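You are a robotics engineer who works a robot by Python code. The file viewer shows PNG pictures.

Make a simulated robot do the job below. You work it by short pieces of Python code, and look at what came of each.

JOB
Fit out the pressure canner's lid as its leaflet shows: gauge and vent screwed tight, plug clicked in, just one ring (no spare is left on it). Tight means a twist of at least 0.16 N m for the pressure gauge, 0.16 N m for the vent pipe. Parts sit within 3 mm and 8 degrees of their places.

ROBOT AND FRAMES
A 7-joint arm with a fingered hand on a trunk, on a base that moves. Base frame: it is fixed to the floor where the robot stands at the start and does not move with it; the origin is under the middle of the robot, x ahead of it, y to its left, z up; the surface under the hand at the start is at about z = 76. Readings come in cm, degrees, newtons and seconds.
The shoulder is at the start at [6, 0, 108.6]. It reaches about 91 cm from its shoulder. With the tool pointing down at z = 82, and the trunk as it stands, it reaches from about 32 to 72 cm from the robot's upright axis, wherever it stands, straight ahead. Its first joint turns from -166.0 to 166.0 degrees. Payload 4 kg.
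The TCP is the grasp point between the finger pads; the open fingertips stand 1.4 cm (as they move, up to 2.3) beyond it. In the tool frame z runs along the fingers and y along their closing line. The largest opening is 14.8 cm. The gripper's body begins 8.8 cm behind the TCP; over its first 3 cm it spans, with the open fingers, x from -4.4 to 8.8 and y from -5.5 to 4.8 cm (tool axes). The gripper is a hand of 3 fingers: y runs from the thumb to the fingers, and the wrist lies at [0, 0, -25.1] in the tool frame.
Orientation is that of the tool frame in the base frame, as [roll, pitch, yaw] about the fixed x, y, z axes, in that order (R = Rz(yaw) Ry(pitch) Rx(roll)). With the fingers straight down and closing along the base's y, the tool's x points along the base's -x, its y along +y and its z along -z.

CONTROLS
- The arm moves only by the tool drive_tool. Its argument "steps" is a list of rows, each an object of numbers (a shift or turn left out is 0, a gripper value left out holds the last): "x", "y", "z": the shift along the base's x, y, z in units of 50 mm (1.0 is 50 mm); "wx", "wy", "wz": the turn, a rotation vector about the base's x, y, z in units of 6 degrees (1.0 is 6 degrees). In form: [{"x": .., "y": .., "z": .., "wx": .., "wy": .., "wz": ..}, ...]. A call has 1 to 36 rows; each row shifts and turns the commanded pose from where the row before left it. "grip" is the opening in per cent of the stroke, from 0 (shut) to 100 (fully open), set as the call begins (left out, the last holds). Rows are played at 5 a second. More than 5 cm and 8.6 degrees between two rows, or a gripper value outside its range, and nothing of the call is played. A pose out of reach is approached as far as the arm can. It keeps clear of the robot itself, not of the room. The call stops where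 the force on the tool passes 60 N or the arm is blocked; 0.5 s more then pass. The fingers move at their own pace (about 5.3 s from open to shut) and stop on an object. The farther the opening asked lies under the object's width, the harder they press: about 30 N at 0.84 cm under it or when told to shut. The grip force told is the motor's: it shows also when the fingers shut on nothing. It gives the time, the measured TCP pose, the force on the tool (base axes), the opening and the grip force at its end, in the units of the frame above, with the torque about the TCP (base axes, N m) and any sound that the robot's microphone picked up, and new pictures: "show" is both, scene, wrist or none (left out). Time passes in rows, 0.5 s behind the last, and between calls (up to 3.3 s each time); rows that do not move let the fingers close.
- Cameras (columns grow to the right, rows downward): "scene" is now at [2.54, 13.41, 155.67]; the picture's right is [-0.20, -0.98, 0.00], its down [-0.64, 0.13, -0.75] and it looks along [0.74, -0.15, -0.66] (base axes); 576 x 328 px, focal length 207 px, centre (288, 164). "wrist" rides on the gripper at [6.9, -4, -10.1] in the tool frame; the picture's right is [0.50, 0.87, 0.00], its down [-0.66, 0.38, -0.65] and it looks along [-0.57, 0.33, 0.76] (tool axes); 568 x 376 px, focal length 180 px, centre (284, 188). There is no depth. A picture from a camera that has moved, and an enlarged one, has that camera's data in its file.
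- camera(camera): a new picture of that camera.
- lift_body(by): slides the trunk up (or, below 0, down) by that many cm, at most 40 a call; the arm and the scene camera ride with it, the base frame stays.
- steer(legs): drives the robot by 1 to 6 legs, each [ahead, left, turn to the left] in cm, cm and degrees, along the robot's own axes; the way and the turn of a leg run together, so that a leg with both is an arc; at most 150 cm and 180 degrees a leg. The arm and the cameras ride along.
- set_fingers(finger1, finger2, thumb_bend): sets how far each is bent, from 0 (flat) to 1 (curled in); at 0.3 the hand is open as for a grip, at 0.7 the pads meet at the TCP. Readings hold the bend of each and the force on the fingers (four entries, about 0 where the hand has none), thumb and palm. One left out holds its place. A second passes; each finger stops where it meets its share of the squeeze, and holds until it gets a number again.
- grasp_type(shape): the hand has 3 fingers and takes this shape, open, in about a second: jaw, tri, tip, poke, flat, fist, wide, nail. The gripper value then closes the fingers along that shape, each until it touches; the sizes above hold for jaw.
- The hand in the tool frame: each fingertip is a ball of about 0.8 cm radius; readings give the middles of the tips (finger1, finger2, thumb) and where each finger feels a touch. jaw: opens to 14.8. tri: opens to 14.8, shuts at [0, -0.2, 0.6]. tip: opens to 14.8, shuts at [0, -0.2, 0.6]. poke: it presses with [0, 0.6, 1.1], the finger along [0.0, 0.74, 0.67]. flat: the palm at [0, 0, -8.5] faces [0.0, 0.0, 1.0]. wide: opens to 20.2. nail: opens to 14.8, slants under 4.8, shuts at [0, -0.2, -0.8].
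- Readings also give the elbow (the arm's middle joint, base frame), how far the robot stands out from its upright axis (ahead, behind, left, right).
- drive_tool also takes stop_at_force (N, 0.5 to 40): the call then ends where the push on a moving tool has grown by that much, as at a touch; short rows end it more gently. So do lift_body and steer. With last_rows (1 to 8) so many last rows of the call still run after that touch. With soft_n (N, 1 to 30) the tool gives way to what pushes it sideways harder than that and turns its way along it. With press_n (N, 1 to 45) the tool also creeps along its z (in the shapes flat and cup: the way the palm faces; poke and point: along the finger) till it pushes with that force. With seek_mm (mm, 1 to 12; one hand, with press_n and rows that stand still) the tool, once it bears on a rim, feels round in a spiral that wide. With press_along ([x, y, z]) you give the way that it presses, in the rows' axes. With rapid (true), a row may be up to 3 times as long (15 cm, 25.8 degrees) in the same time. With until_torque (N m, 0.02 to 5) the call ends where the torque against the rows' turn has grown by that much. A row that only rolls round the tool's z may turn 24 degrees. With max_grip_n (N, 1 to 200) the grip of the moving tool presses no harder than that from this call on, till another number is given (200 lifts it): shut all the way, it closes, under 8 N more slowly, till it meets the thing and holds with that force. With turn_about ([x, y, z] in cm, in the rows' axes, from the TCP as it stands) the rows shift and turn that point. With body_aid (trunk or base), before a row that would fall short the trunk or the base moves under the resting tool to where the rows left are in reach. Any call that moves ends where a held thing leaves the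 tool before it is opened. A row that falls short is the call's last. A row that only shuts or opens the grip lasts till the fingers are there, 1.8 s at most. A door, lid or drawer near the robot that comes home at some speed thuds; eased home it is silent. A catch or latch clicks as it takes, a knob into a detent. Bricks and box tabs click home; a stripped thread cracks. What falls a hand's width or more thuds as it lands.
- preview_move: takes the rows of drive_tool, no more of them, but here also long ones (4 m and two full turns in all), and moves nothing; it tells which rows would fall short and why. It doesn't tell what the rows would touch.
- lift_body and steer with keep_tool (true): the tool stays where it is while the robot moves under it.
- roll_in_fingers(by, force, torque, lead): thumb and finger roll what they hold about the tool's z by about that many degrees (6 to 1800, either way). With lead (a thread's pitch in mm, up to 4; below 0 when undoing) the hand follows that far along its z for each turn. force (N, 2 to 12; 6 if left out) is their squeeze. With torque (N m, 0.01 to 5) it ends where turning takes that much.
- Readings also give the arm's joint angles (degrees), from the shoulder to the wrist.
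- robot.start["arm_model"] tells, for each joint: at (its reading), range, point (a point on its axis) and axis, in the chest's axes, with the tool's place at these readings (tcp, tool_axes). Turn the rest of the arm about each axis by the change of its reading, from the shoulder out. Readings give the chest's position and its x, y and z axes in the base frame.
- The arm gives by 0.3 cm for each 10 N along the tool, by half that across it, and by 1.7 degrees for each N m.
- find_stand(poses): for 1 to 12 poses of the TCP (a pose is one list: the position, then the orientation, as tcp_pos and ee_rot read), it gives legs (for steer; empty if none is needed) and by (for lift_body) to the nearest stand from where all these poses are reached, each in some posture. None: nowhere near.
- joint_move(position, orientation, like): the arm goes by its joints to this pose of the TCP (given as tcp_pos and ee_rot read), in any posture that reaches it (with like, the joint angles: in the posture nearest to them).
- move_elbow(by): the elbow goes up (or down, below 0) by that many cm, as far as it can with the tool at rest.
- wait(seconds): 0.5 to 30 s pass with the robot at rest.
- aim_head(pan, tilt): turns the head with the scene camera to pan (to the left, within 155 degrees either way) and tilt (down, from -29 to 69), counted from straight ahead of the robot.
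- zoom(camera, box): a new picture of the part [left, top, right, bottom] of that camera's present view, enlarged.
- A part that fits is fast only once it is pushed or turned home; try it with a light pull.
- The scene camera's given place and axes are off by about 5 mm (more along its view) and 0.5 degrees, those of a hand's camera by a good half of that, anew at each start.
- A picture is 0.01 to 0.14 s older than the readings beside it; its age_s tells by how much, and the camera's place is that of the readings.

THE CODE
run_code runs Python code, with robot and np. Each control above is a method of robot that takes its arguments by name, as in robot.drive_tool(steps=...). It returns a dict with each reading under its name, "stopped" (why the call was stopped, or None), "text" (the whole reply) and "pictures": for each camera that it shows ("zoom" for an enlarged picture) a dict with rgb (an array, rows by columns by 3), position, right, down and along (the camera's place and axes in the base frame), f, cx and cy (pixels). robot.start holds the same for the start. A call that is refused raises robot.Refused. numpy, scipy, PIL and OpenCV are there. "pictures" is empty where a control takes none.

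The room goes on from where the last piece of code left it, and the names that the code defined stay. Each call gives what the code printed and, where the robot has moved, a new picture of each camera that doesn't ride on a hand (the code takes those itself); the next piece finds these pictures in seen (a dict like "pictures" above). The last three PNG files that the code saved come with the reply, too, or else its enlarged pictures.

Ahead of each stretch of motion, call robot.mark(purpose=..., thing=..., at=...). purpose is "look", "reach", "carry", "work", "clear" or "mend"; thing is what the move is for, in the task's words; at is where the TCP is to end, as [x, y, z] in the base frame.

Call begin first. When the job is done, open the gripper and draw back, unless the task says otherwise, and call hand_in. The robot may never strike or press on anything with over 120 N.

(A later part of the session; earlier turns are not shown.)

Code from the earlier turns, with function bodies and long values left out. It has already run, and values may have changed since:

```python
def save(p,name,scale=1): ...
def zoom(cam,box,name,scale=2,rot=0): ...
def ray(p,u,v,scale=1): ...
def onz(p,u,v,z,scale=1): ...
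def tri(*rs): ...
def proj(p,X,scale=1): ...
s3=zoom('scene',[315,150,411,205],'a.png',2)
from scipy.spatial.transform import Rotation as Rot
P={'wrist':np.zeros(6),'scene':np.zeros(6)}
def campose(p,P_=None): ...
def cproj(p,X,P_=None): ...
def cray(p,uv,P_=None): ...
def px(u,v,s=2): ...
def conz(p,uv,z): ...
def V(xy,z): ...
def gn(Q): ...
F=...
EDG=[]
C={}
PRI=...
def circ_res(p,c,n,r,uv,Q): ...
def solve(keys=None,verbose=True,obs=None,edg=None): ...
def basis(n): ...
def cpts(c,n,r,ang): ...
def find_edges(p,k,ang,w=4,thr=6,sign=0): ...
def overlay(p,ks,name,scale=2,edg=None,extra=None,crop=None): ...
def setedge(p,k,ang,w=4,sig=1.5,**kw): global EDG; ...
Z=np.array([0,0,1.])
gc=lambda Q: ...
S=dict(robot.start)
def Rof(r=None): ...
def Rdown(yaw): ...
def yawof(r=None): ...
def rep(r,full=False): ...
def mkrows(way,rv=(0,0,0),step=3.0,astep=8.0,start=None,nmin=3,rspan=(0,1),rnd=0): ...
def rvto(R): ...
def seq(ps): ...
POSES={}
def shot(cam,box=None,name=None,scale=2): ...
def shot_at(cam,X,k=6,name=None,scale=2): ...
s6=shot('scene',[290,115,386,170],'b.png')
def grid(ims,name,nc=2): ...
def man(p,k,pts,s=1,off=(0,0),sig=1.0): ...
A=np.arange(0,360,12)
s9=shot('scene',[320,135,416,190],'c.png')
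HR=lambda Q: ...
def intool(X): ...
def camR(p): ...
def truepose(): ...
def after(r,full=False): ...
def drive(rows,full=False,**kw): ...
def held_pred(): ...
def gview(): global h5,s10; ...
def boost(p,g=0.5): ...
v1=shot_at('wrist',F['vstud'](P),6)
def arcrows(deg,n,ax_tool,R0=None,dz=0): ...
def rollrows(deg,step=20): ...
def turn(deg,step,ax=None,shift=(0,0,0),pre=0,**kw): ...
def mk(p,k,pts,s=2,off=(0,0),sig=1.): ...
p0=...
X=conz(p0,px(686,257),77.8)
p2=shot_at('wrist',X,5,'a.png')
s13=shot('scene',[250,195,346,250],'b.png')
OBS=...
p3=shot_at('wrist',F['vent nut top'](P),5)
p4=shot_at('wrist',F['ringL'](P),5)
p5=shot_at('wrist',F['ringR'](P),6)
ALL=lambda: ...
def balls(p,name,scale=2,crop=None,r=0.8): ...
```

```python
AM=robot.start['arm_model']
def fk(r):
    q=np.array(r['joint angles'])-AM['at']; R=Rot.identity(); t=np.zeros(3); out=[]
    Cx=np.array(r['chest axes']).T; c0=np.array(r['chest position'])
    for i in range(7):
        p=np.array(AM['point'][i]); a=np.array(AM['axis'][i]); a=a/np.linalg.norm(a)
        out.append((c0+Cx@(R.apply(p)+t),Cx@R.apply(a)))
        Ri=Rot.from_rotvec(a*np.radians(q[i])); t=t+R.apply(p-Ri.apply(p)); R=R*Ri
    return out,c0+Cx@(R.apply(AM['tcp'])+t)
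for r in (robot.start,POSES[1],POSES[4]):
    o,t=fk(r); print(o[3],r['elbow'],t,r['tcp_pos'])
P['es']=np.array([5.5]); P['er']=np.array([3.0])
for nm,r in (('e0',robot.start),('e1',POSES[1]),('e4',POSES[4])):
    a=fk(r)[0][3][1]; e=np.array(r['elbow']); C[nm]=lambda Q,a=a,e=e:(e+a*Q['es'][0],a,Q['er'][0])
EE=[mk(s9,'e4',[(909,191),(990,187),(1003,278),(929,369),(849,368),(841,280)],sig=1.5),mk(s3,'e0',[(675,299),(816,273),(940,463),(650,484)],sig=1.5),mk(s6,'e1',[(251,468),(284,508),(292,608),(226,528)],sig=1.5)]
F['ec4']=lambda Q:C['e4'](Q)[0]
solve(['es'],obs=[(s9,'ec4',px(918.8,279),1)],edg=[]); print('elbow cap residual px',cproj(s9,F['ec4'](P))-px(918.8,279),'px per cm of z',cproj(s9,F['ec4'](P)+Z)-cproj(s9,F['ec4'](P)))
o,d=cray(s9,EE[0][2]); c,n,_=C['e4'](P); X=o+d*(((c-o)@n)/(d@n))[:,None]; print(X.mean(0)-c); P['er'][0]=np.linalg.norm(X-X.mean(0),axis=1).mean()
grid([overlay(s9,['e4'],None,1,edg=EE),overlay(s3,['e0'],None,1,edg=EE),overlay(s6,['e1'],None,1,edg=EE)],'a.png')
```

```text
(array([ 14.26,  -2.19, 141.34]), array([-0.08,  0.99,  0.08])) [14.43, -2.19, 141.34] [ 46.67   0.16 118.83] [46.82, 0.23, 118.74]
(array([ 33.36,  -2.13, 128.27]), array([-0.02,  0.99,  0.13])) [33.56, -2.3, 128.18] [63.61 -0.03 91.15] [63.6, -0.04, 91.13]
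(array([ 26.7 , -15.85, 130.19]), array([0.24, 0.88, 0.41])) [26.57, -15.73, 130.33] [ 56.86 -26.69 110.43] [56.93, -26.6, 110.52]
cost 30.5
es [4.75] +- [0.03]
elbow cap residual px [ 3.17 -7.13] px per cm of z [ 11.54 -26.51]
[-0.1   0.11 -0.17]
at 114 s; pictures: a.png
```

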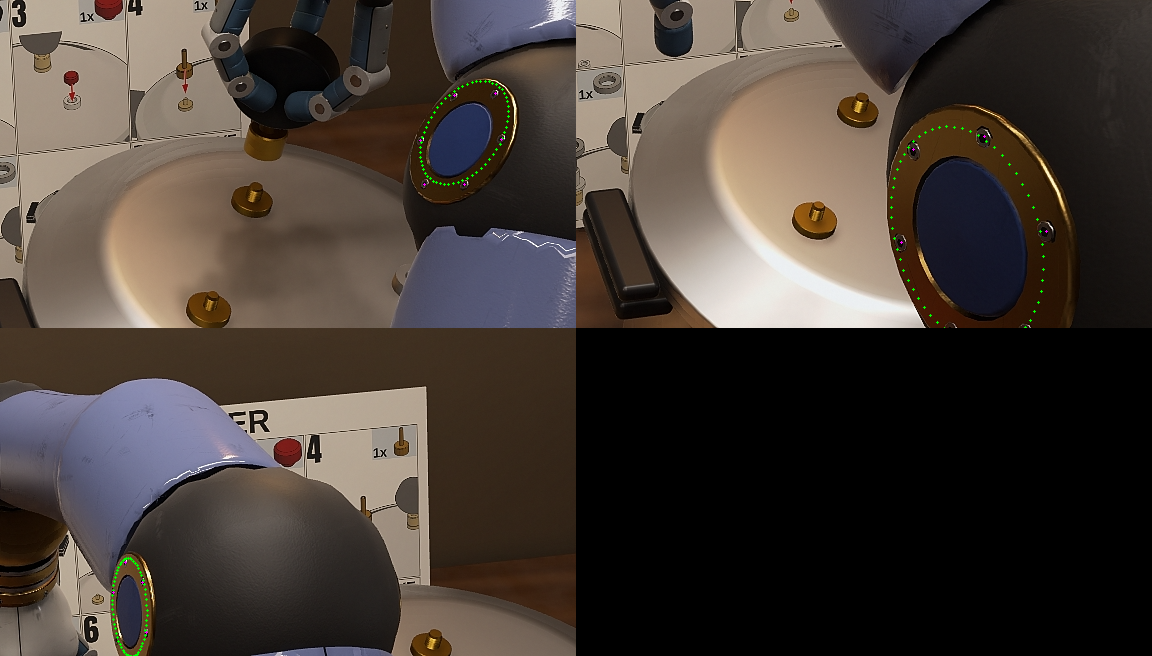

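```python
for k in('es','er'): P.pop(k)
robot.mark(purpose='reach',thing='plug',at=[51.8,5.1,78.4])
tg=V(P['plug2'],80.8)
drive(mkrows([tg+[0,0,1.9],tg],rvto(Rdown(153)),step=1.3,astep=6,rnd=1.5,rspan=(0.1,0.9)),grip=31)
p6=shot_at('wrist',F['p2top'](P),2.2); overlay(p6,['p2c','p2t','p2b','ringLo','vnut'],'a.png')
s14=shot('scene',[250,195,346,250],'b.png')
```

```text
{'time': 116.1, 'stopped': None, 'tcp_pos': [51.78, 5.05, 80.86], 'ee_rot': [-179.9, -0.2, 153.1], 'contact_force': [-0.4, -0.8, 1.1], 'moment': [-0.01, 0.05, -0.01], 'width': 4.45, 'grasp_force': 0.0, 'bend': [0.58, 0.58, 0.58], 'finger forces': [0.0, 0.0, 0.1, 0.0, 0.1, 0.0], 'fingertips': [[2.73, 1.51, 0.58], [-2.6, 1.51, 0.65], [0.01, -3.11, 0.6]], 'joint angles': [7.3, 43.9, 17.5, 104.4, -21.3, 35.0, -39.8], "joints allow a turn about the tool's z of": [280.0, -160.0]}
TCPc [51.83  5.18 80.85] [-179.92   -0.32  153.14]
at 116 s; pictures: scene, a.png, b.png
```

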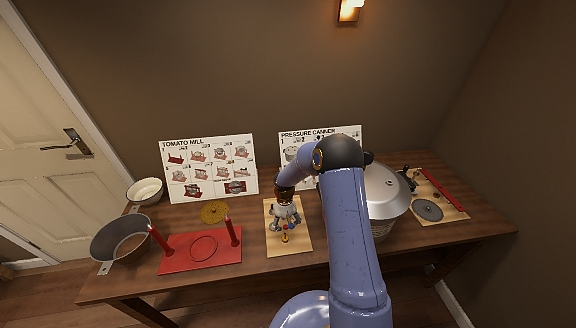

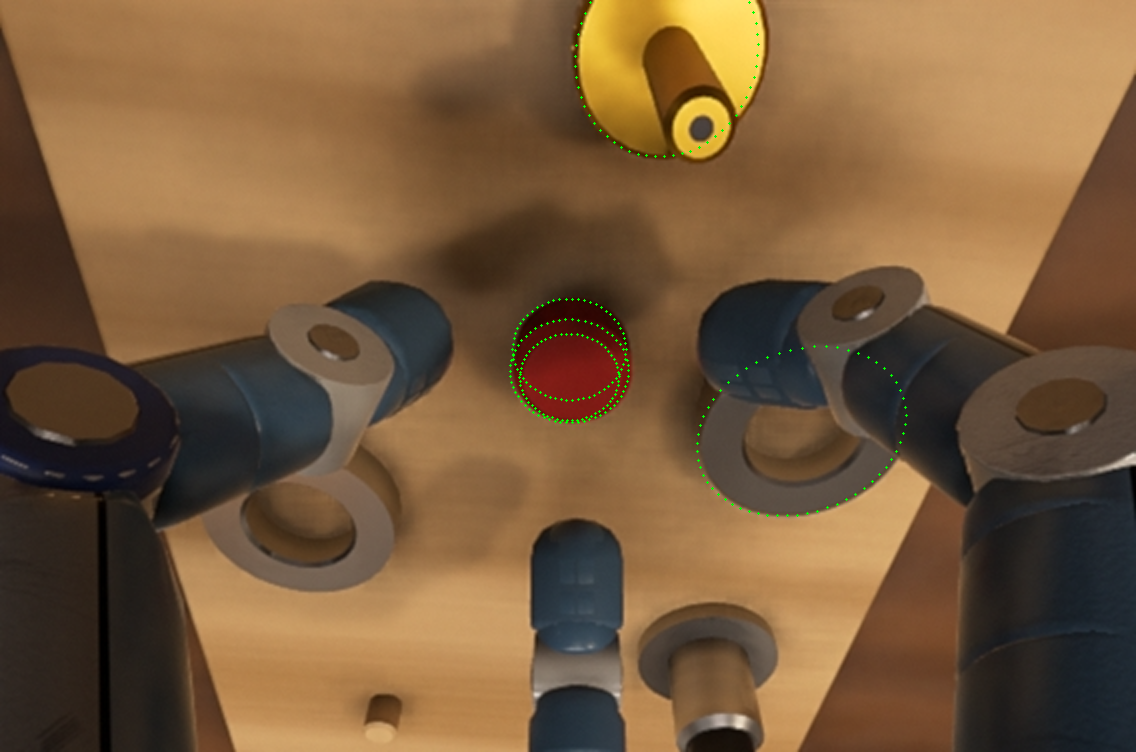

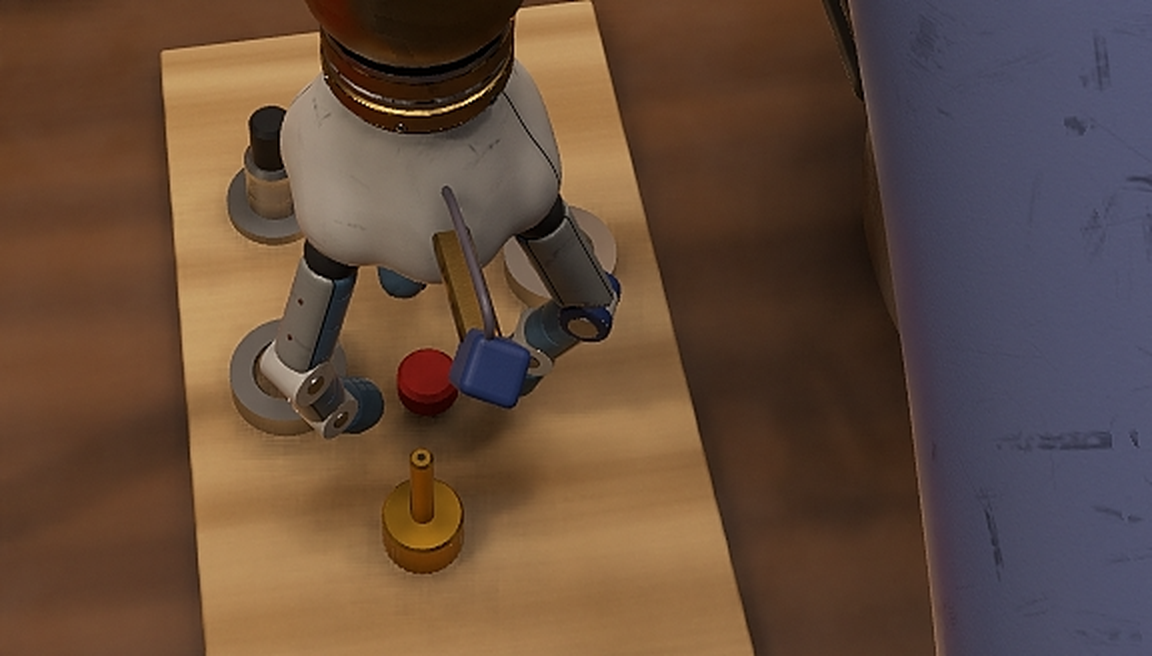

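```python
drive(mkrows([S['tcp_pos']+[-0.02,-0.08,-2.42]],rvto(Rdown(153)),step=0.45),grip=24,stop_at_force=4)
p7=shot_at('wrist',F['p2top'](P),4); overlay(p7,['p2c','p2t','p2b'],'a.png')
if not S['stopped']:
    drive([{}]*6,grip=0,max_grip_n=12)
    p8=shot_at('wrist',F['p2top'](P),4); overlay(p8,['p2c','p2t','p2b'],'b.png')
```

```text
{'time': 118.3, 'stopped': "stopped in row 8: the force on the tool changed by as much as was asked; the commanded pose now lies on the row's line, as far along as the tool got", 'tcp_pos': [51.83, 4.97, 78.4], 'ee_rot': [179.9, 0.3, 153.0], 'contact_force': [-0.4, -0.3, 2.1], 'moment': [0.07, 0.0, -0.01], 'width': 3.61, 'grasp_force': 0.1, 'bend': [0.61, 0.6, 0.6], 'finger forces': [0.4, 0.8, 0.1, 0.0, 0.0, 0.0], 'fingertips': [[2.21, 1.28, 0.61], [-2.19, 1.3, 0.62], [0.06, -2.63, 0.63]], 'joint angles': [6.1, 46.5, 15.9, 104.6, -22.5, 31.7, -38.7], 'touch': [[2.26, 1.17, 1.56], [-2.03, 1.4, 1.52], None], "joints allow a turn about the tool's z of": [280.0, -160.0], 'stopped in row 8': "the force on the tool changed by as much as was asked; the commanded pose now lies on the row's line, as far along as the tool got"}
TCPc [51.82  5.04 78.6 ] [-179.99    0.26  153.01]
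at 118 s; pictures: scene, a.png
```

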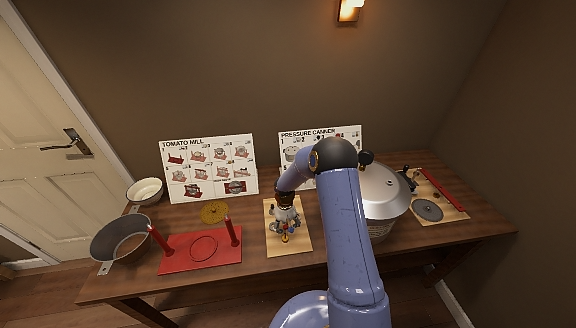

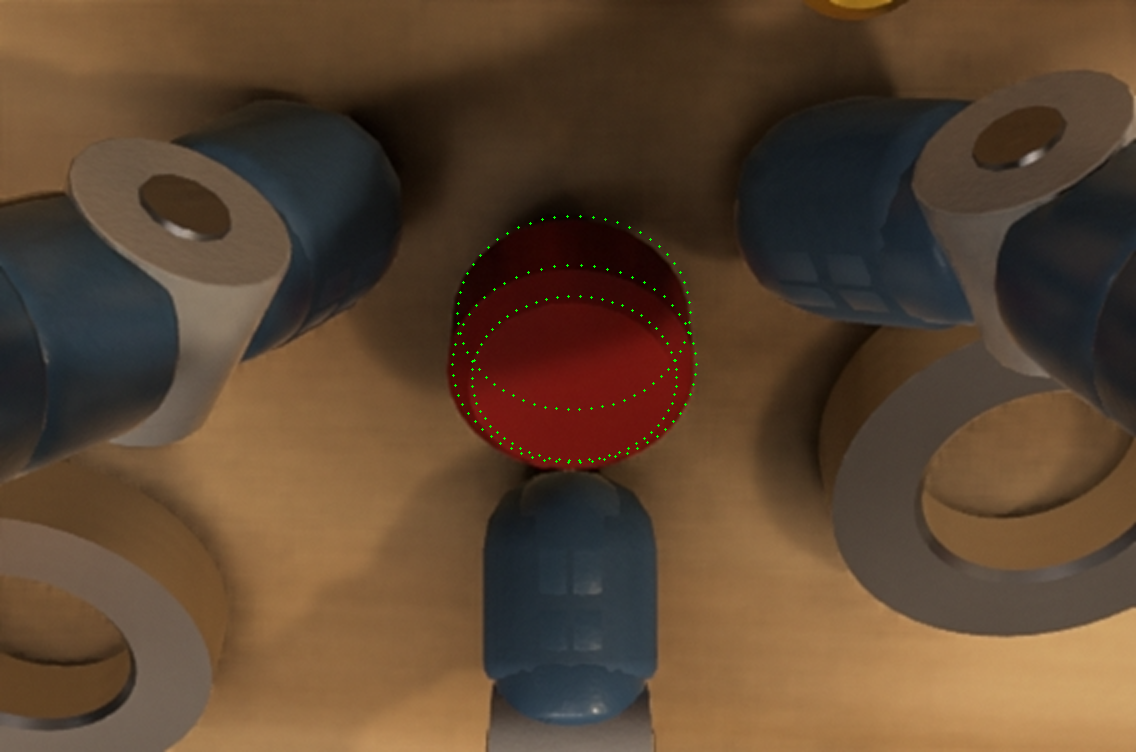

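```python
PRI['zb']=(np.array([76.93]),np.array([0.07]))
solve(ALL(),verbose=['wrist','scene','zb','zl','plug2','hplug','hole','hh','gstud','vstud'])
robot.mark(purpose='reach',thing='plug',at=[51.8,5.1,78.8])
drive([dict(z=0.15/5)]*2+[{}]*6,grip=0,max_grip_n=12)
p8=shot_at('wrist',F['p2top'](P),4); overlay(p8,['p2c','p2t','p2b'],'b.png')
```

```text
cost 38.9
wrist [-0.01  0.37  0.01  0.13  0.    0.21] +- [0.08 0.08 0.1  0.08 0.13 0.14]
scene [ 0.41 -0.84  0.42  0.11 -0.47  0.21] +- [0.24 0.21 0.23 0.13 0.16 0.16]
zb [76.9] +- [0.07]
zl [101.27] +- [0.12]
vstud [ 49.49 -20.55] +- [0.06 0.07]
gstud [ 58.16 -27.66] +- [0.08 0.07]
hplug [1.67] +- [0.05]
hole [ 48.92 -34.07] +- [0.1 0.1]
hh [-0.79] +- [0.09]
plug2 [51.81  5.08] +- [0.08 0.07]
{'time': 120.0, 'stopped': None, 'tcp_pos': [51.82, 5.03, 78.9], 'ee_rot': [179.9, 0.3, 153.0], 'contact_force': [-0.2, -0.3, -0.6], 'moment': [0.01, 0.02, 0.02], 'width': 1.79, 'grasp_force': 12.2, 'bend': [0.65, 0.66, 0.65], 'finger forces': [11.0, 10.9, 0.0, 0.0, 10.7, 0.0], 'fingertips': [[1.43, 0.95, 0.49], [-1.33, 0.81, 0.6], [0.05, -1.62, 0.46]], 'joint angles': [6.2, 46.1, 16.1, 104.6, -22.3, 32.1, -38.8], 'mean force': [-0.28, -0.03, 0.45], 'touch': [[0.93, 0.59, 0.5], [-0.91, 0.43, 0.58], [0.12, -1.1, 0.62]], "joints allow a turn about the tool's z of": [280.0, -160.0]}
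TCPc [51.84  5.18 78.98] [179.95   0.3  152.99]
at 120 s; pictures: scene, b.png
```

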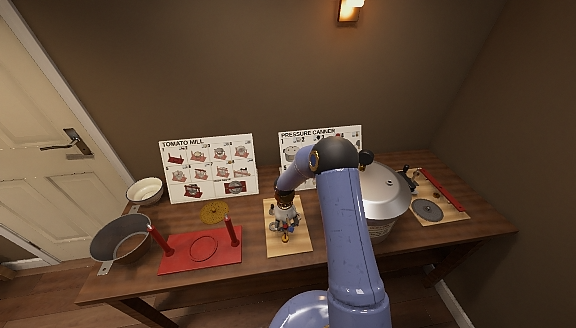

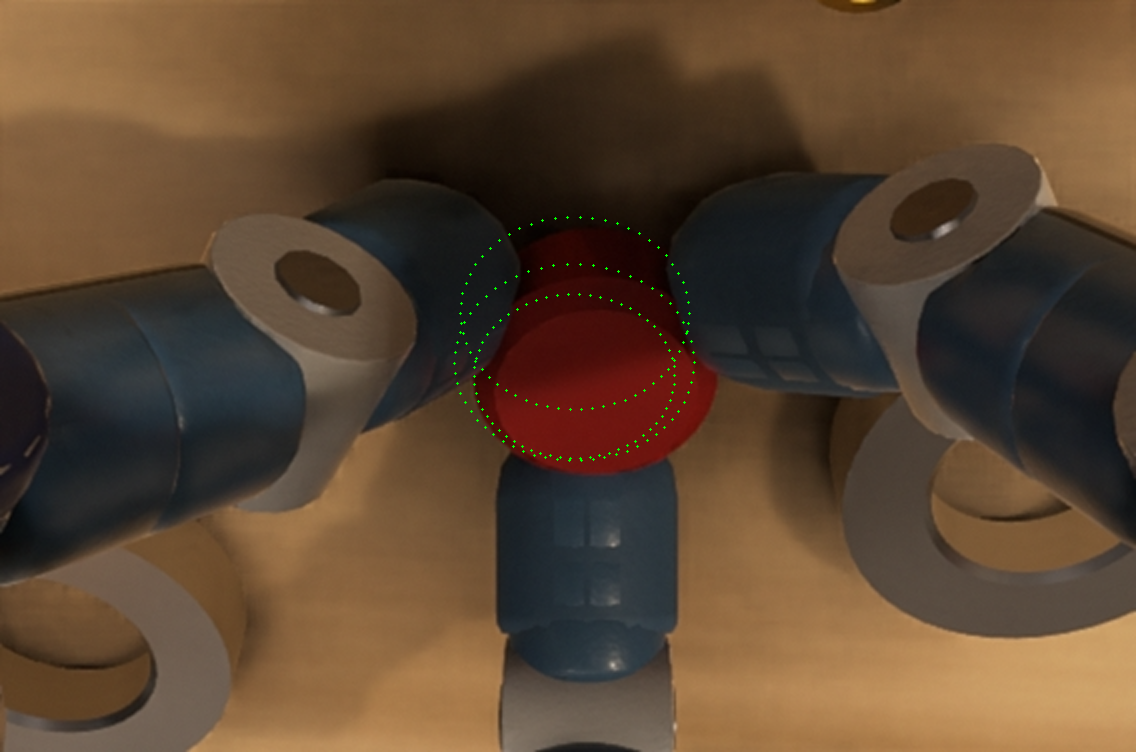

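```python
robot.mark(purpose='carry',thing='plug',at=[48.9,-34.1,101.9])
tg=V(P['hole']+[0.05,-0.05],105.3)
rows=mkrows([[51.0,4.6,107.5],[47.2,-24,108.5],tg+[0,0,2.5],tg],rvto(Rdown(128)),step=3.0,rnd=8,rspan=(0.3,0.8))
print(len(rows),robot.preview_move(steps=rows)['text'])
drive(rows)
q0=shot('wrist',None,'a.png')
q1=shot_at('wrist',S['tcp_pos']+Rof().apply([0,0,2.2]),4); overlay(q1,['holeo','holei'],'b.png')
s15=shot('scene',[340,145,436,200],'c.png')
```

```text
30 every row is in reach
fingertips at the last pose, as now bent (base frame): [[48.6, -32.6, 104.6], [50.3, -34.8, 104.5], [47.6, -35.3, 104.6]]
{'time': 126.3, 'stopped': None, 'tcp_pos': [48.95, -34.39, 105.02], 'ee_rot': [-179.7, 0.2, 128.4], 'contact_force': [1.0, -0.4, -0.1], 'moment': [0.02, 0.0, -0.04], 'width': 1.84, 'grasp_force': 12.2, 'bend': [0.65, 0.66, 0.65], 'finger forces': [11.1, 10.3, 0.1, 0.0, 11.1, 0.1], 'fingertips': [[1.47, 0.73, 0.47], [-1.26, 0.84, 0.47], [0.05, -1.62, 0.46]], 'joint angles': [43.1, 35.8, 7.8, 67.4, -5.1, 77.0, -73.9], 'touch': [[1.17, 0.5, 0.55], [-0.92, 0.41, 0.49], [0.07, -1.13, 0.49]], "joints allow a turn about the tool's z of": [270.0, -110.0]}
TCPc [ 48.96 -34.37 105.06] [-179.66    0.07  128.23]
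at 126 s; pictures: scene, a.png, b.png, c.png
```

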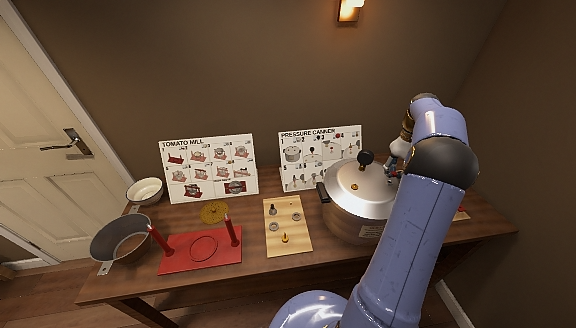

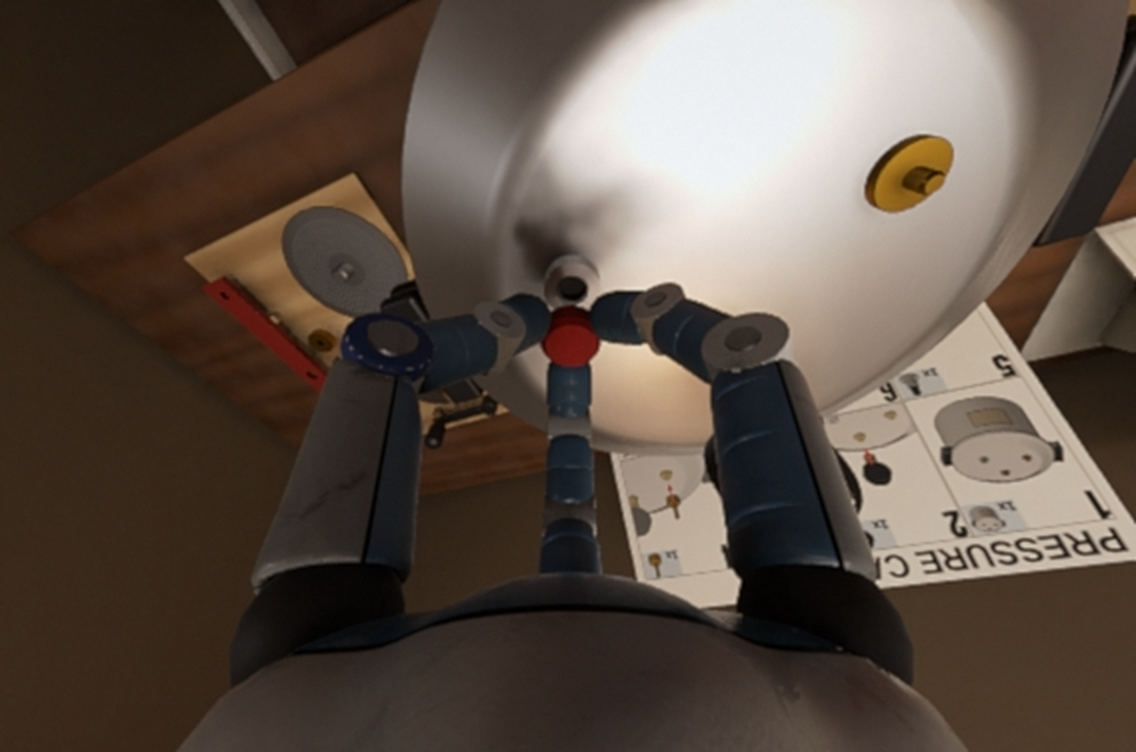

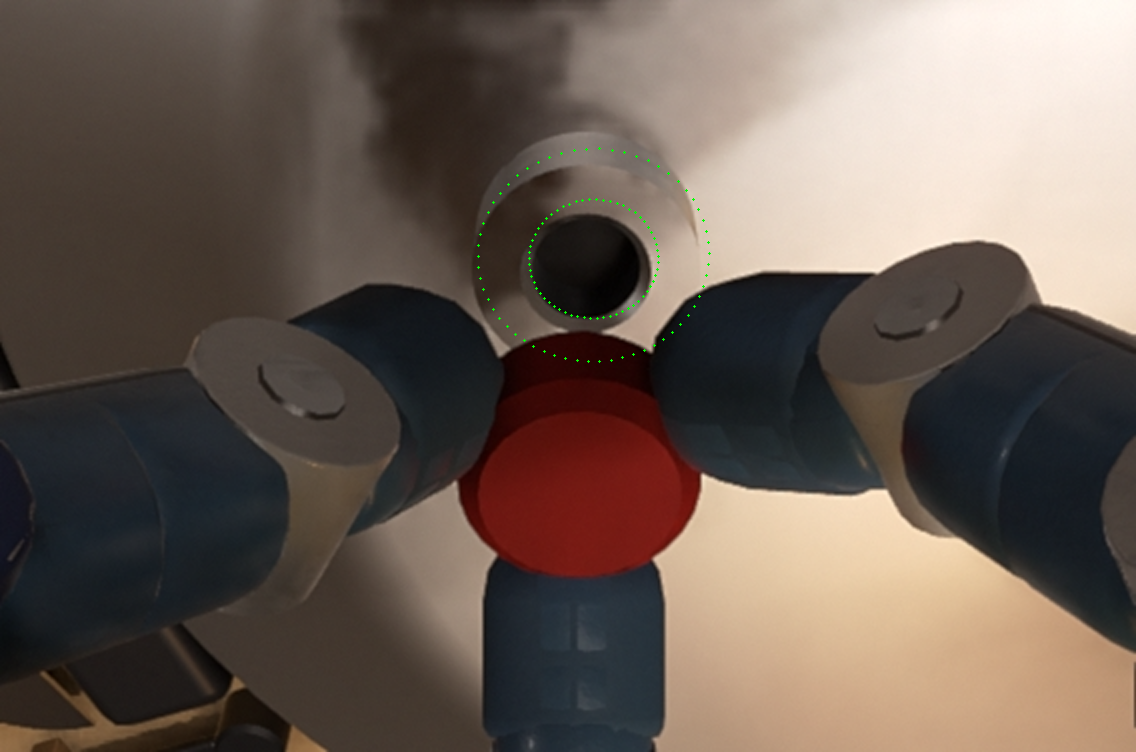

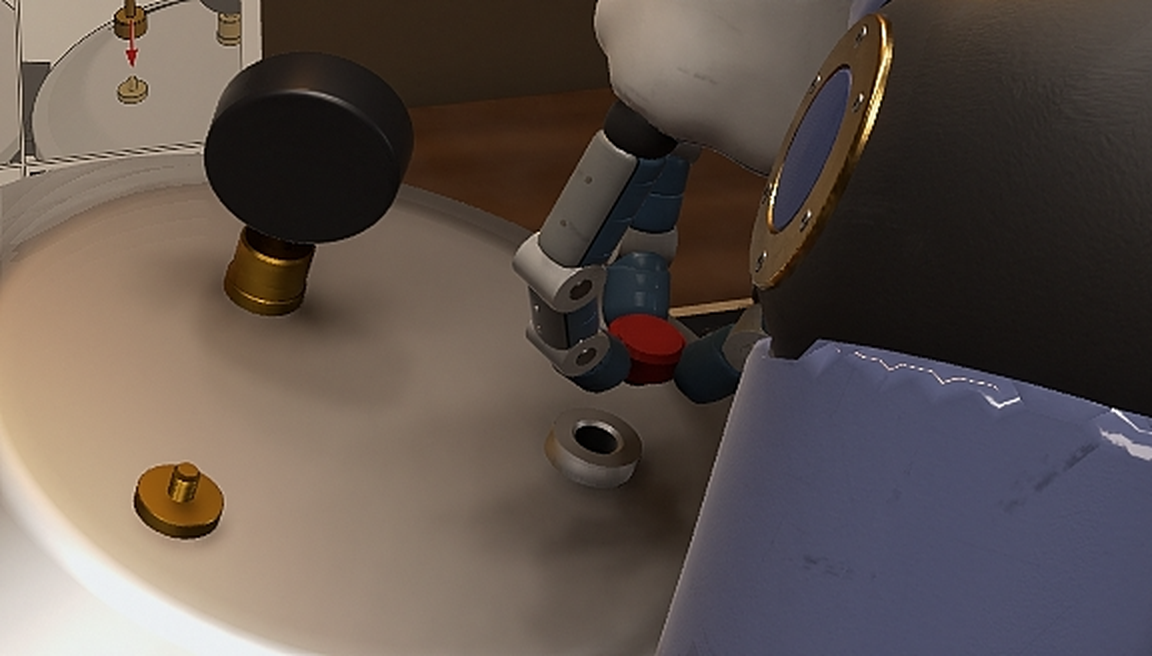

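```python
POSESIG=np.array([.09,.09,.09,.1,.1,.1])
q2=boost(shot_at('wrist',S['tcp_pos']+Rof().apply([0,0,2.4]),6),0.7); q3=shot_at('wrist',F['vstud'](P),6)
man(q1,'holei',[(521,272),(586,213),(651,270),(590,331),(540,228),(634,232),(637,310)],2)
man(q1,'holeo',[(471,265),(505,195),(585,165),(665,192),(490,325)],2)
OBS+=[(s15,'hole',px(596,436),.8),(s15,'vstud',px(185.5,470),.7),(q0,'vstud',px(934,184),1.5),(v1,'vstud',px(571,360),1)]
for o in OBS+EDG: P.setdefault('pose_'+o[0]['pid'],np.zeros(6))
solve(ALL(),verbose=False)
for it in range(2):
    setedge(q3,'vstudc',np.arange(0,360,30),4-it); setedge(q3,'vbossc',A,4-it); setedge(v1,'vbossc',A,3); setedge(q2,'holei',A,2)
    solve(ALL(),verbose=['wrist','zl','hole','hh','rhi','rho','vstud','gstud','pose_'+q0['pid']] if it else False)
P['hp']=S['tcp_pos']+Rof().apply([0,0,0.3]); P['hpr']=np.zeros(2)
hn=lambda Q:Rot.from_rotvec(np.radians([Q['hpr'][0],Q['hpr'][1],0])).apply(Z)
C['Pt']=lambda Q:(Q['hp'],hn(Q),Q['rpt'][0]); C['Pc']=lambda Q:(Q['hp']-hn(Q)*Q['hpc'][0],hn(Q),Q['rplug'][0]); C['Pb']=lambda Q:(Q['hp']-hn(Q)*Q['hph'][0],hn(Q),Q['rplug'][0])
E=[mk(q1,'Pt',[(478,495),(580,411),(682,490),(580,576),(508,436),(652,435)]),mk(q1,'Pc',[(458,485),(701,485),(580,380),(520,395),(640,395)]),mk(q1,'Pb',[(580,331),(520,346),(640,346)]),
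   mk(s15,'Pb',[(628,380),(650,384),(670,378)],sig=2),mk(s15,'Pt',[(640,314),(615,323),(672,326)],sig=2)]
solve(['hp','hpr'],obs=[],edg=E)
E=E[3:]+[(q2,'Pt',find_edges(q2,'Pt',np.arange(0,360,8),3,thr=2),1.),(q2,'Pc',find_edges(q2,'Pc',np.r_[np.arange(130,190,8),np.arange(30,75,8),np.arange(245,290,8)],3,thr=2),1.),(q2,'Pb',find_edges(q2,'Pb',np.arange(125,195,6),3),1.)]
solve(['hp','hpr'],obs=[],edg=E)
pb=P['hp']-hn(P)*P['hplug'][0]; print('plug bottom - hole',pb-F['hole'](P),'in tool',intool(P['hp']))
overlay(q2,['Pt','Pc','Pb','holei','holeo'],'a.png',edg=E+EDG); overlay(q3,['vbossc','vstudc'],'b.png',1); overlay(s15,['Pt','Pb','holei'],'c.png',6,crop=(1500,850,2300,1550))
```

```text
cost 44.5
wrist [-0.06  0.35 -0.01  0.15  0.05  0.15] +- [0.06 0.08 0.1  0.08 0.11 0.12]
zl [101.2] +- [0.12]
vstud [ 49.52 -20.62] +- [0.05 0.05]
gstud [ 58.23 -27.74] +- [0.06 0.06]
hole [ 48.97 -34.19] +- [0.07 0.07]
hh [-0.76] +- [0.05]
rho [1.29] +- [0.01]
rhi [0.74] +- [0.]
pose_w33 [ 0.02 -0.07  0.03  0.03 -0.   -0.02] +- [0.07 0.06 0.07 0.09 0.1  0.09]
cost 0.9
hp [ 48.86 -34.23 104.85] +- [0.04 0.02 0.07]
hpr [-0.18  0.77] +- [1.48 0.99]
cost 10.4
hp [ 48.85 -34.24 104.85] +- [0.01 0.01 0.02]
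hpr [-0.66  0.76] +- [0.39 0.33]
plug bottom - hole [-0.13 -0.06  2.74] in tool [0.17 0.   0.21]
at 126 s; pictures: a.png, b.png, c.png
```

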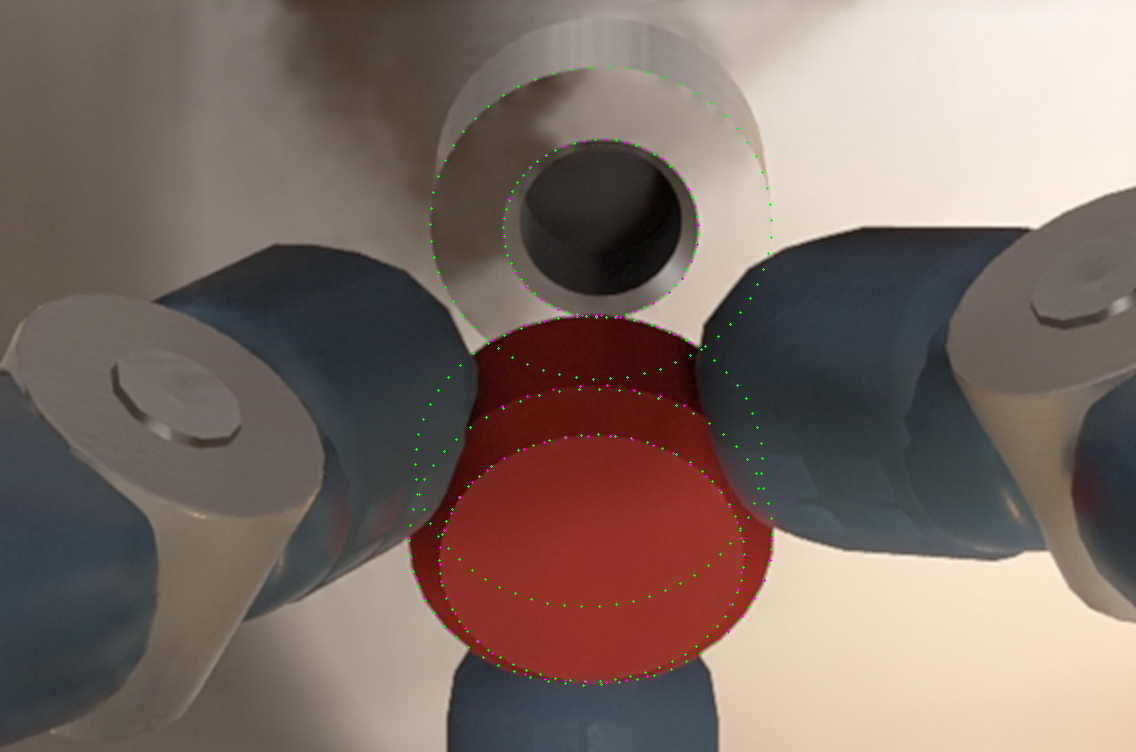

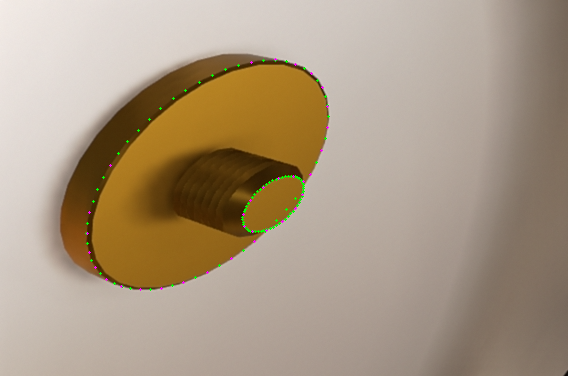

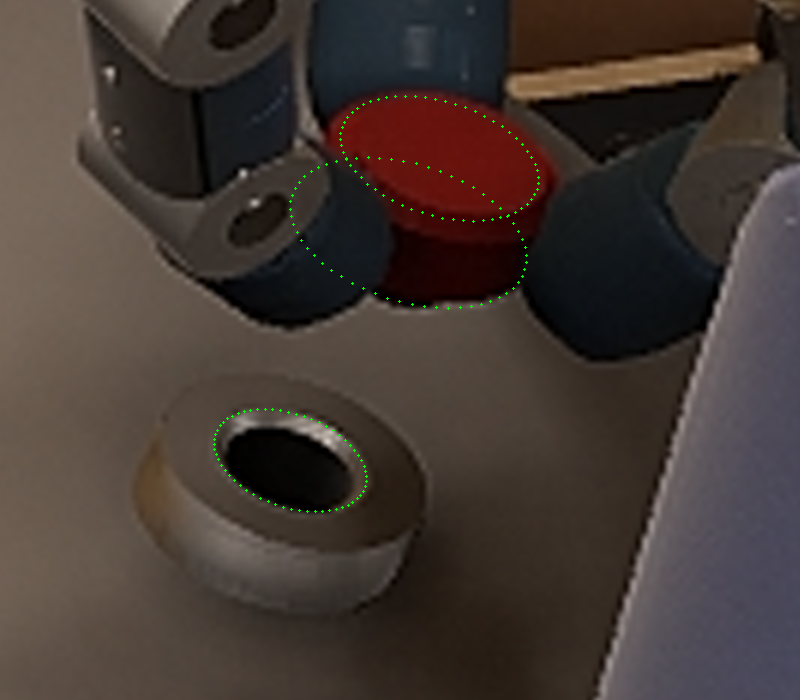

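```python
PLT=intool(P['hp']); z_start=S['tcp_pos'][2]
rows=mkrows([S['tcp_pos']+[0.11,0.06,-1.5],S['tcp_pos']+[0.11,0.06,-2.5]],step=0.45)[:]+[dict(z=-0.1/5)]*10
r=drive(rows,stop_at_force=5,full=True)
print('sunk',z_start-S['tcp_pos'][2])
def pview():
    global q4,s16
    P['hp']=S['tcp_pos']+Rof().apply(PLT)
    q4=boost(shot_at('wrist',S['tcp_pos']+Rof().apply([0,0,1.2]),5),0.7); overlay(q4,['Pt','holeo'],'a.png')
    s16=shot('scene',[340,145,436,200]); overlay(s16,[],'b.png',6,crop=(1400,850,2300,1550))
pview()
```

```text
time: 130.5
tcp_pos: [48.99, -34.32, 101.96]
ee_rot: [179.9, 0.0, 127.7]
contact_force: [2.4, -2.4, 0.6]
moment: [-0.01, -0.05, 0.04]
width: 1.89
grasp_force: 11.7
shape: jaw
bend: [0.65, 0.66, 0.65]
finger forces: [10.3, 11.7, 0.1, 0.0, 11.9, 0.0]
fingertips: [[1.48, 0.91, 0.49], [-1.25, 0.78, 0.6], [0.0, -1.47, 0.54]]
touch: [[0.93, 0.61, 0.53], [-0.89, 0.56, 0.75], [0.12, -0.91, 0.48]]
joint angles: [43.2, 36.9, 7.7, 71.0, -4.8, 72.2, -73.3]
elbow: [23.3, -15.45, 133.31]
joints allow a turn about the tool's z of: [270.0, -110.0]
trunk travel left (down, up): [-52.2, 6.8]
robot x, y, heading: [0.14, 0.15, -0.1]
stands out: [54.8, 28.5, 32.3, 39.6]
chest position: [0.09, 0.01, 108.45]
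chest axes: [[1.0, -0.0001, -0.0002], [0.0001, 1.0, 0.0002], [0.0002, -0.0002, 1.0]]
head pan, tilt: [-11.3, 41.0]
stopped in row 18: the force on the tool changed by as much as was asked; the commanded pose now lies on the row's line, as far along as the tool got
TCPc [ 49.11 -34.35 102.  ] [179.98  -0.01 127.75]
sunk 3.064937409415151
at 130 s; pictures: scene, a.png, b.png
```

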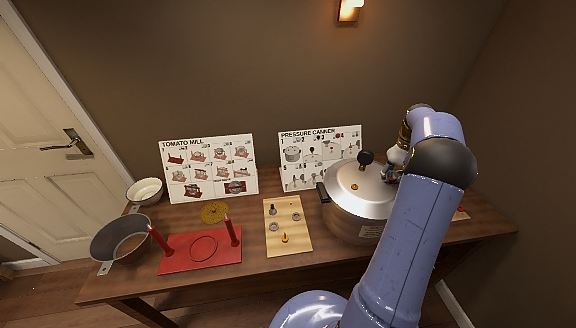

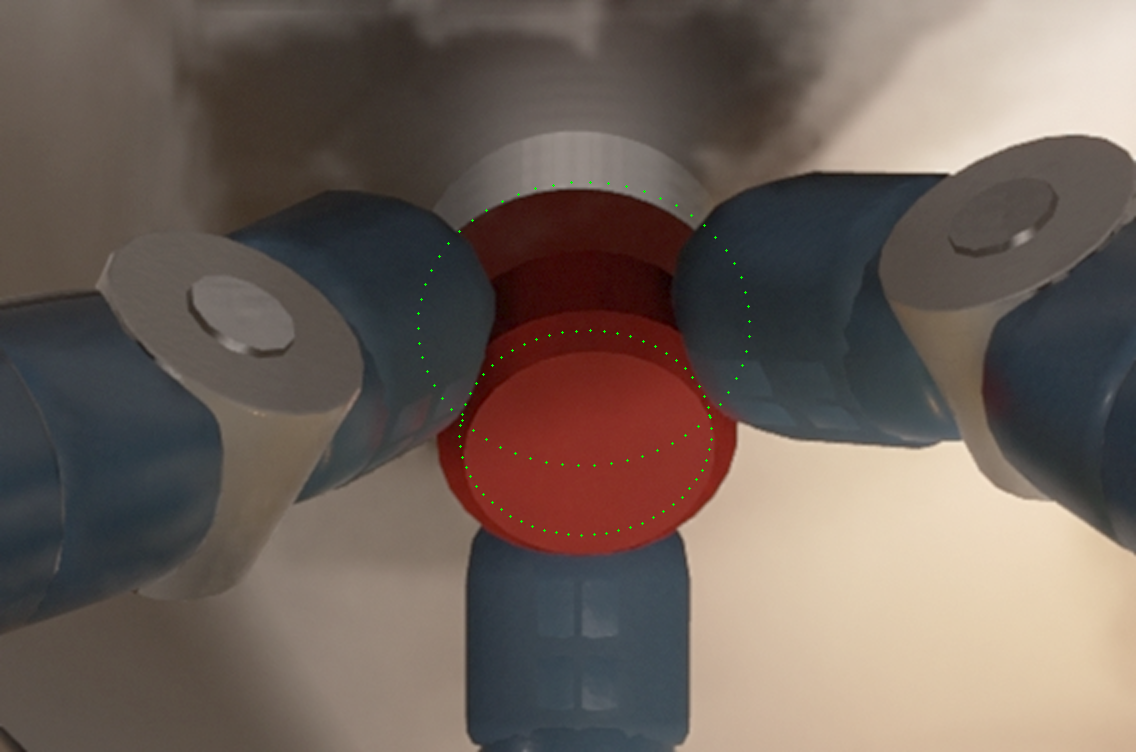

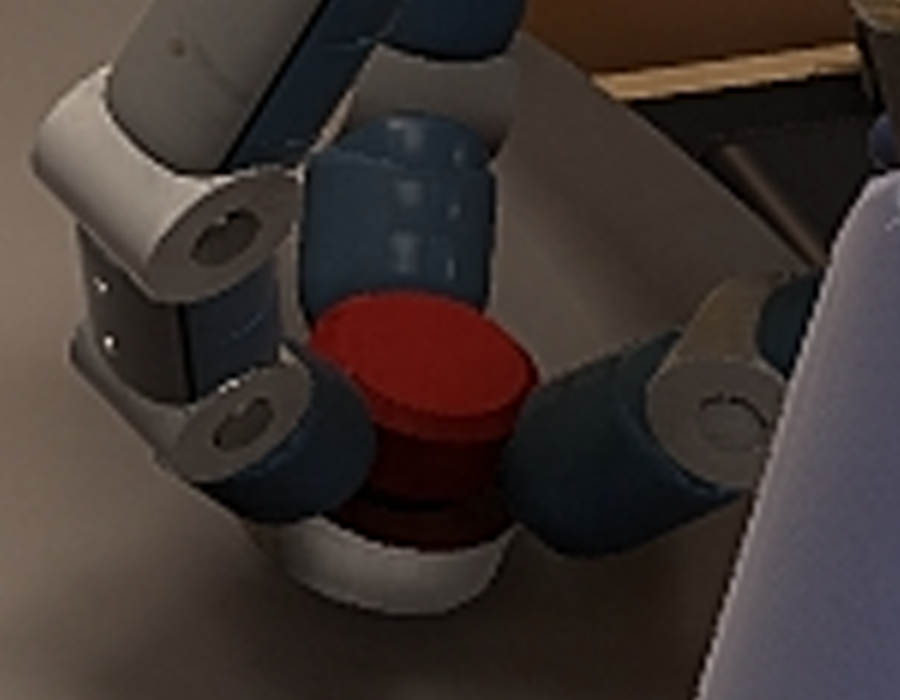

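```python
robot.mark(purpose='work',thing='plug',at=[49.1,-34.3,101.5])
r=drive([dict(x=0.04/5,y=-0.04/5)]*2+[{}]*5,press_n=16,full=True)
print('sunk',z_start-S['tcp_pos'][2]); pview()
```

```text
time: 132.1
tcp_pos: [49.08, -34.35, 101.49]
ee_rot: [179.8, 0.3, 127.7]
contact_force: [0.8, -0.8, 17.1]
mean force: [0.74, -0.31, 12.88]
moment: [0.0, -0.05, 0.01]
width: 2.05
grasp_force: 12.2
shape: jaw
bend: [0.66, 0.67, 0.65]
finger forces: [13.0, 14.3, 0.1, 0.0, 13.8, 0.1]
fingertips: [[1.49, 0.76, 0.47], [-1.33, 0.83, 0.51], [0.0, -1.6, 0.47]]
touch: [[1.16, 0.52, 0.55], [-0.97, 0.66, 0.68], [0.08, -1.08, 0.59]]
joint angles: [43.2, 37.3, 7.7, 71.3, -4.8, 71.5, -73.3]
elbow: [23.34, -15.74, 133.04]
joints allow a turn about the tool's z of: [270.0, -110.0]
trunk travel left (down, up): [-52.2, 6.8]
robot x, y, heading: [0.14, 0.15, -0.1]
stands out: [54.8, 28.5, 32.4, 39.5]
chest position: [-0.15, 0.08, 108.64]
chest axes: [[1.0, 0.0, 0.0008], [0.0, 1.0, -0.0006], [-0.0008, 0.0006, 1.0]]
head pan, tilt: [-11.3, 41.0]
TCPc [ 49.16 -34.37 101.52] [179.88   0.27 127.73]
sunk 3.5433739321590565
at 132 s; pictures: scene, a.png, b.png
```

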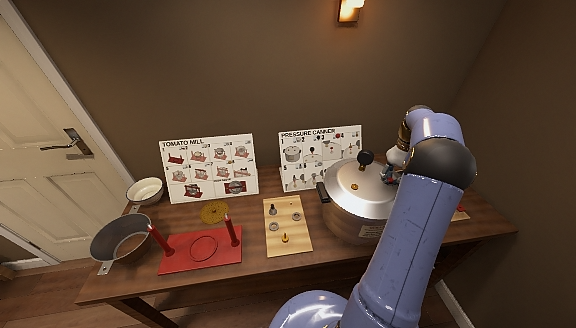

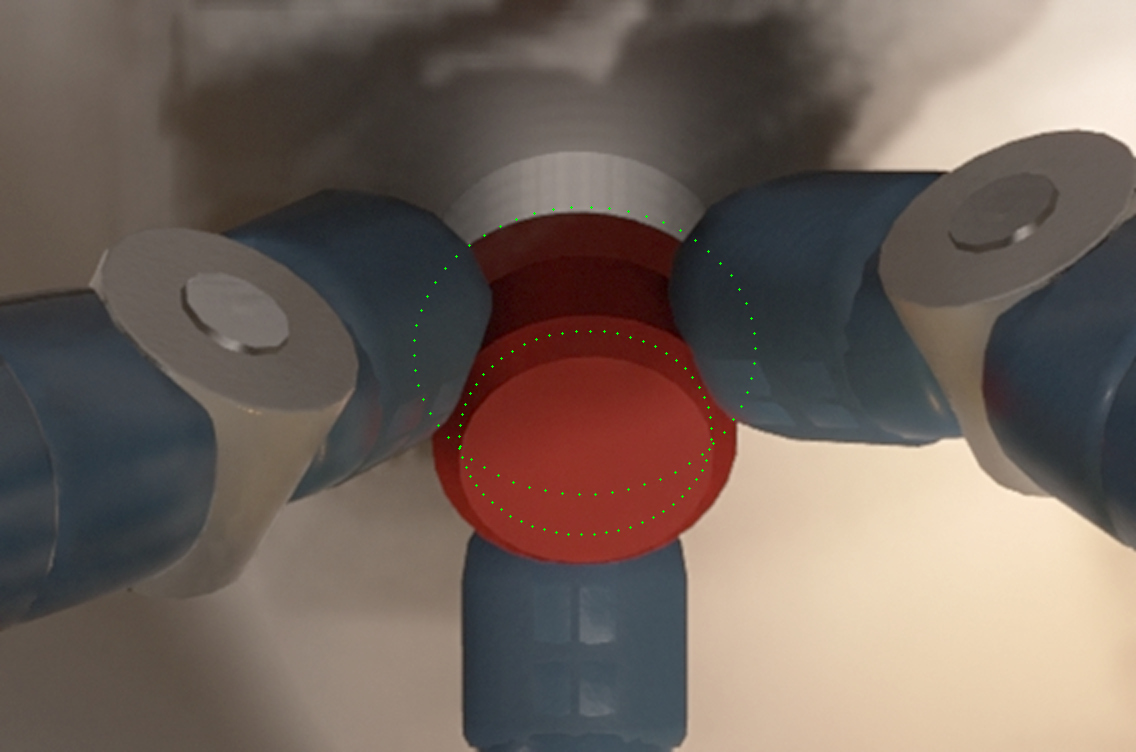

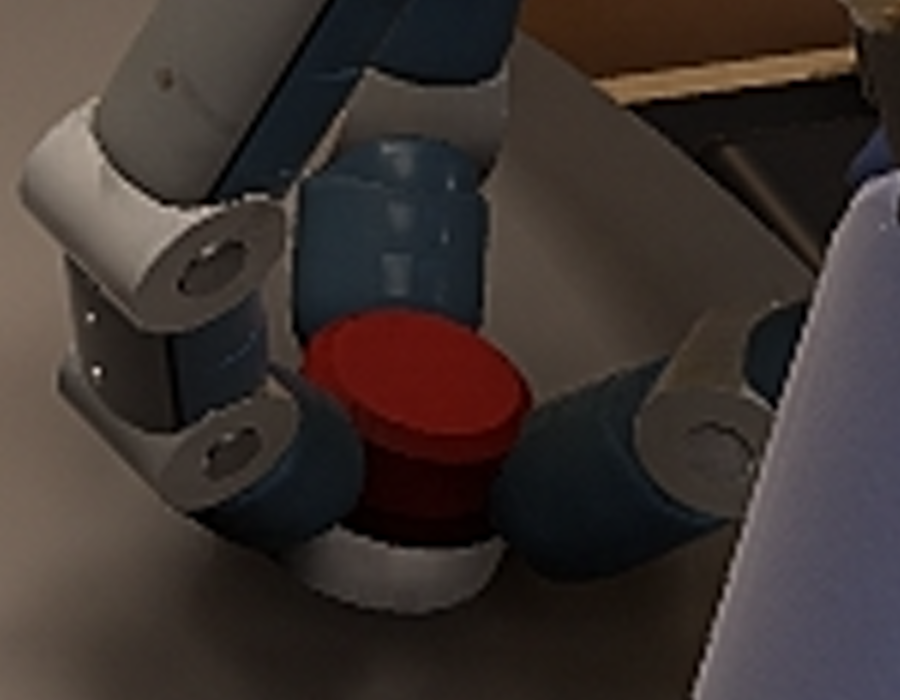

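```python
def plugfit(q,top,bot,boss):
    h0=P['hole'].copy()
    E=[mk(q,'holeo',boss)]; solve(['hole'],obs=[],edg=E,verbose=False)
    P['pz']=np.array([1.3]); C['Qt']=lambda Q:(F['hole'](Q)+Z*Q['pz'][0],Z,Q['rpt'][0]); C['Qb']=lambda Q:(F['hole'](Q)+Z*(Q['pz'][0]-Q['hph'][0]),Z,Q['rplug'][0])
    E+=[mk(q,'Qt',top),mk(q,'Qb',bot)]; solve(['hole','pz'],obs=[],edg=E)
    overlay(q,['Qt','Qb','holeo'],'a.png',edg=E); print('gap',P['pz']-P['hph']); P['hole']=h0; P.pop('pz')
plugfit(q4,[(460,455),(585,357),(712,452),(585,562)],[(585,256),(520,270),(650,267)],[(585,212),(500,230),(665,230)])
```

```text
cost 2.4
hole [ 49.01 -34.22] +- [0.01 0.01]
pz [1.28] +- [0.02]
gap [0.27]
at 132 s; pictures: a.png
```

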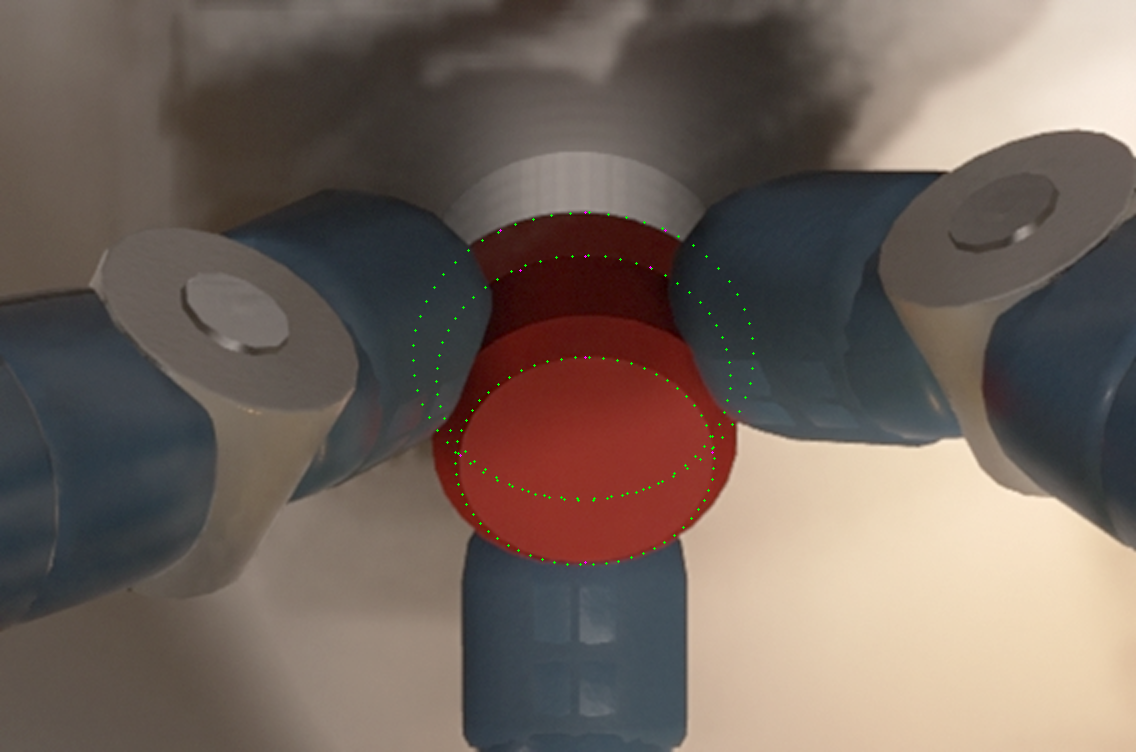

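```python
drive([dict(z=0.45/5),dict(z=0.05/5),{},dict(z=0.5/5),dict(z=0.7/5),dict(z=0.55/5),dict(z=0.25/5)],grip=21)
drive([{}]*3,grip=0,max_grip_n=10)
pview()
```

```text
{'time': 133.8, 'stopped': None, 'tcp_pos': [49.06, -34.25, 103.4], 'ee_rot': [179.9, 0.0, 127.8], 'contact_force': [0.8, 0.4, -0.3], 'moment': [-0.02, -0.01, -0.01], 'width': 3.07, 'grasp_force': 0.1, 'bend': [0.62, 0.62, 0.62], 'finger forces': [0.0, 0.0, 0.0, 0.0, 0.1, 0.0], 'fingertips': [[1.94, 1.15, 0.56], [-1.98, 1.04, 0.49], [-0.03, -2.26, 0.64]], 'joint angles': [43.2, 36.6, 7.7, 69.0, -4.7, 74.6, -73.5], "joints allow a turn about the tool's z of": [270.0, -110.0]}
TCPc [ 49.14 -34.34 103.17] [179.87  -0.04 127.73]
{'time': 135.4, 'stopped': None, 'tcp_pos': [49.06, -34.25, 103.37], 'ee_rot': [179.9, 0.0, 127.8], 'contact_force': [-0.5, 0.6, -0.3], 'moment': [0.04, -0.01, 0.01], 'width': 0.0, 'grasp_force': 3.3, 'bend': [0.7, 0.7, 0.7], 'finger forces': [0.0, 0.0, 0.0, 0.0, 0.0, 0.0], 'fingertips': [[0.64, 0.45, 0.71], [-0.68, 0.47, 0.57], [-0.04, -0.62, 0.64]], 'joint angles': [43.2, 36.7, 7.7, 69.1, -4.7, 74.6, -73.5], 'mean force': [-0.05, 0.27, 0.08], "joints allow a turn about the tool's z of": [270.0, -110.0]}
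TCPc [ 49.14 -34.35 103.15] [179.88  -0.05 127.73]
at 135 s; pictures: scene, a.png, b.png
```

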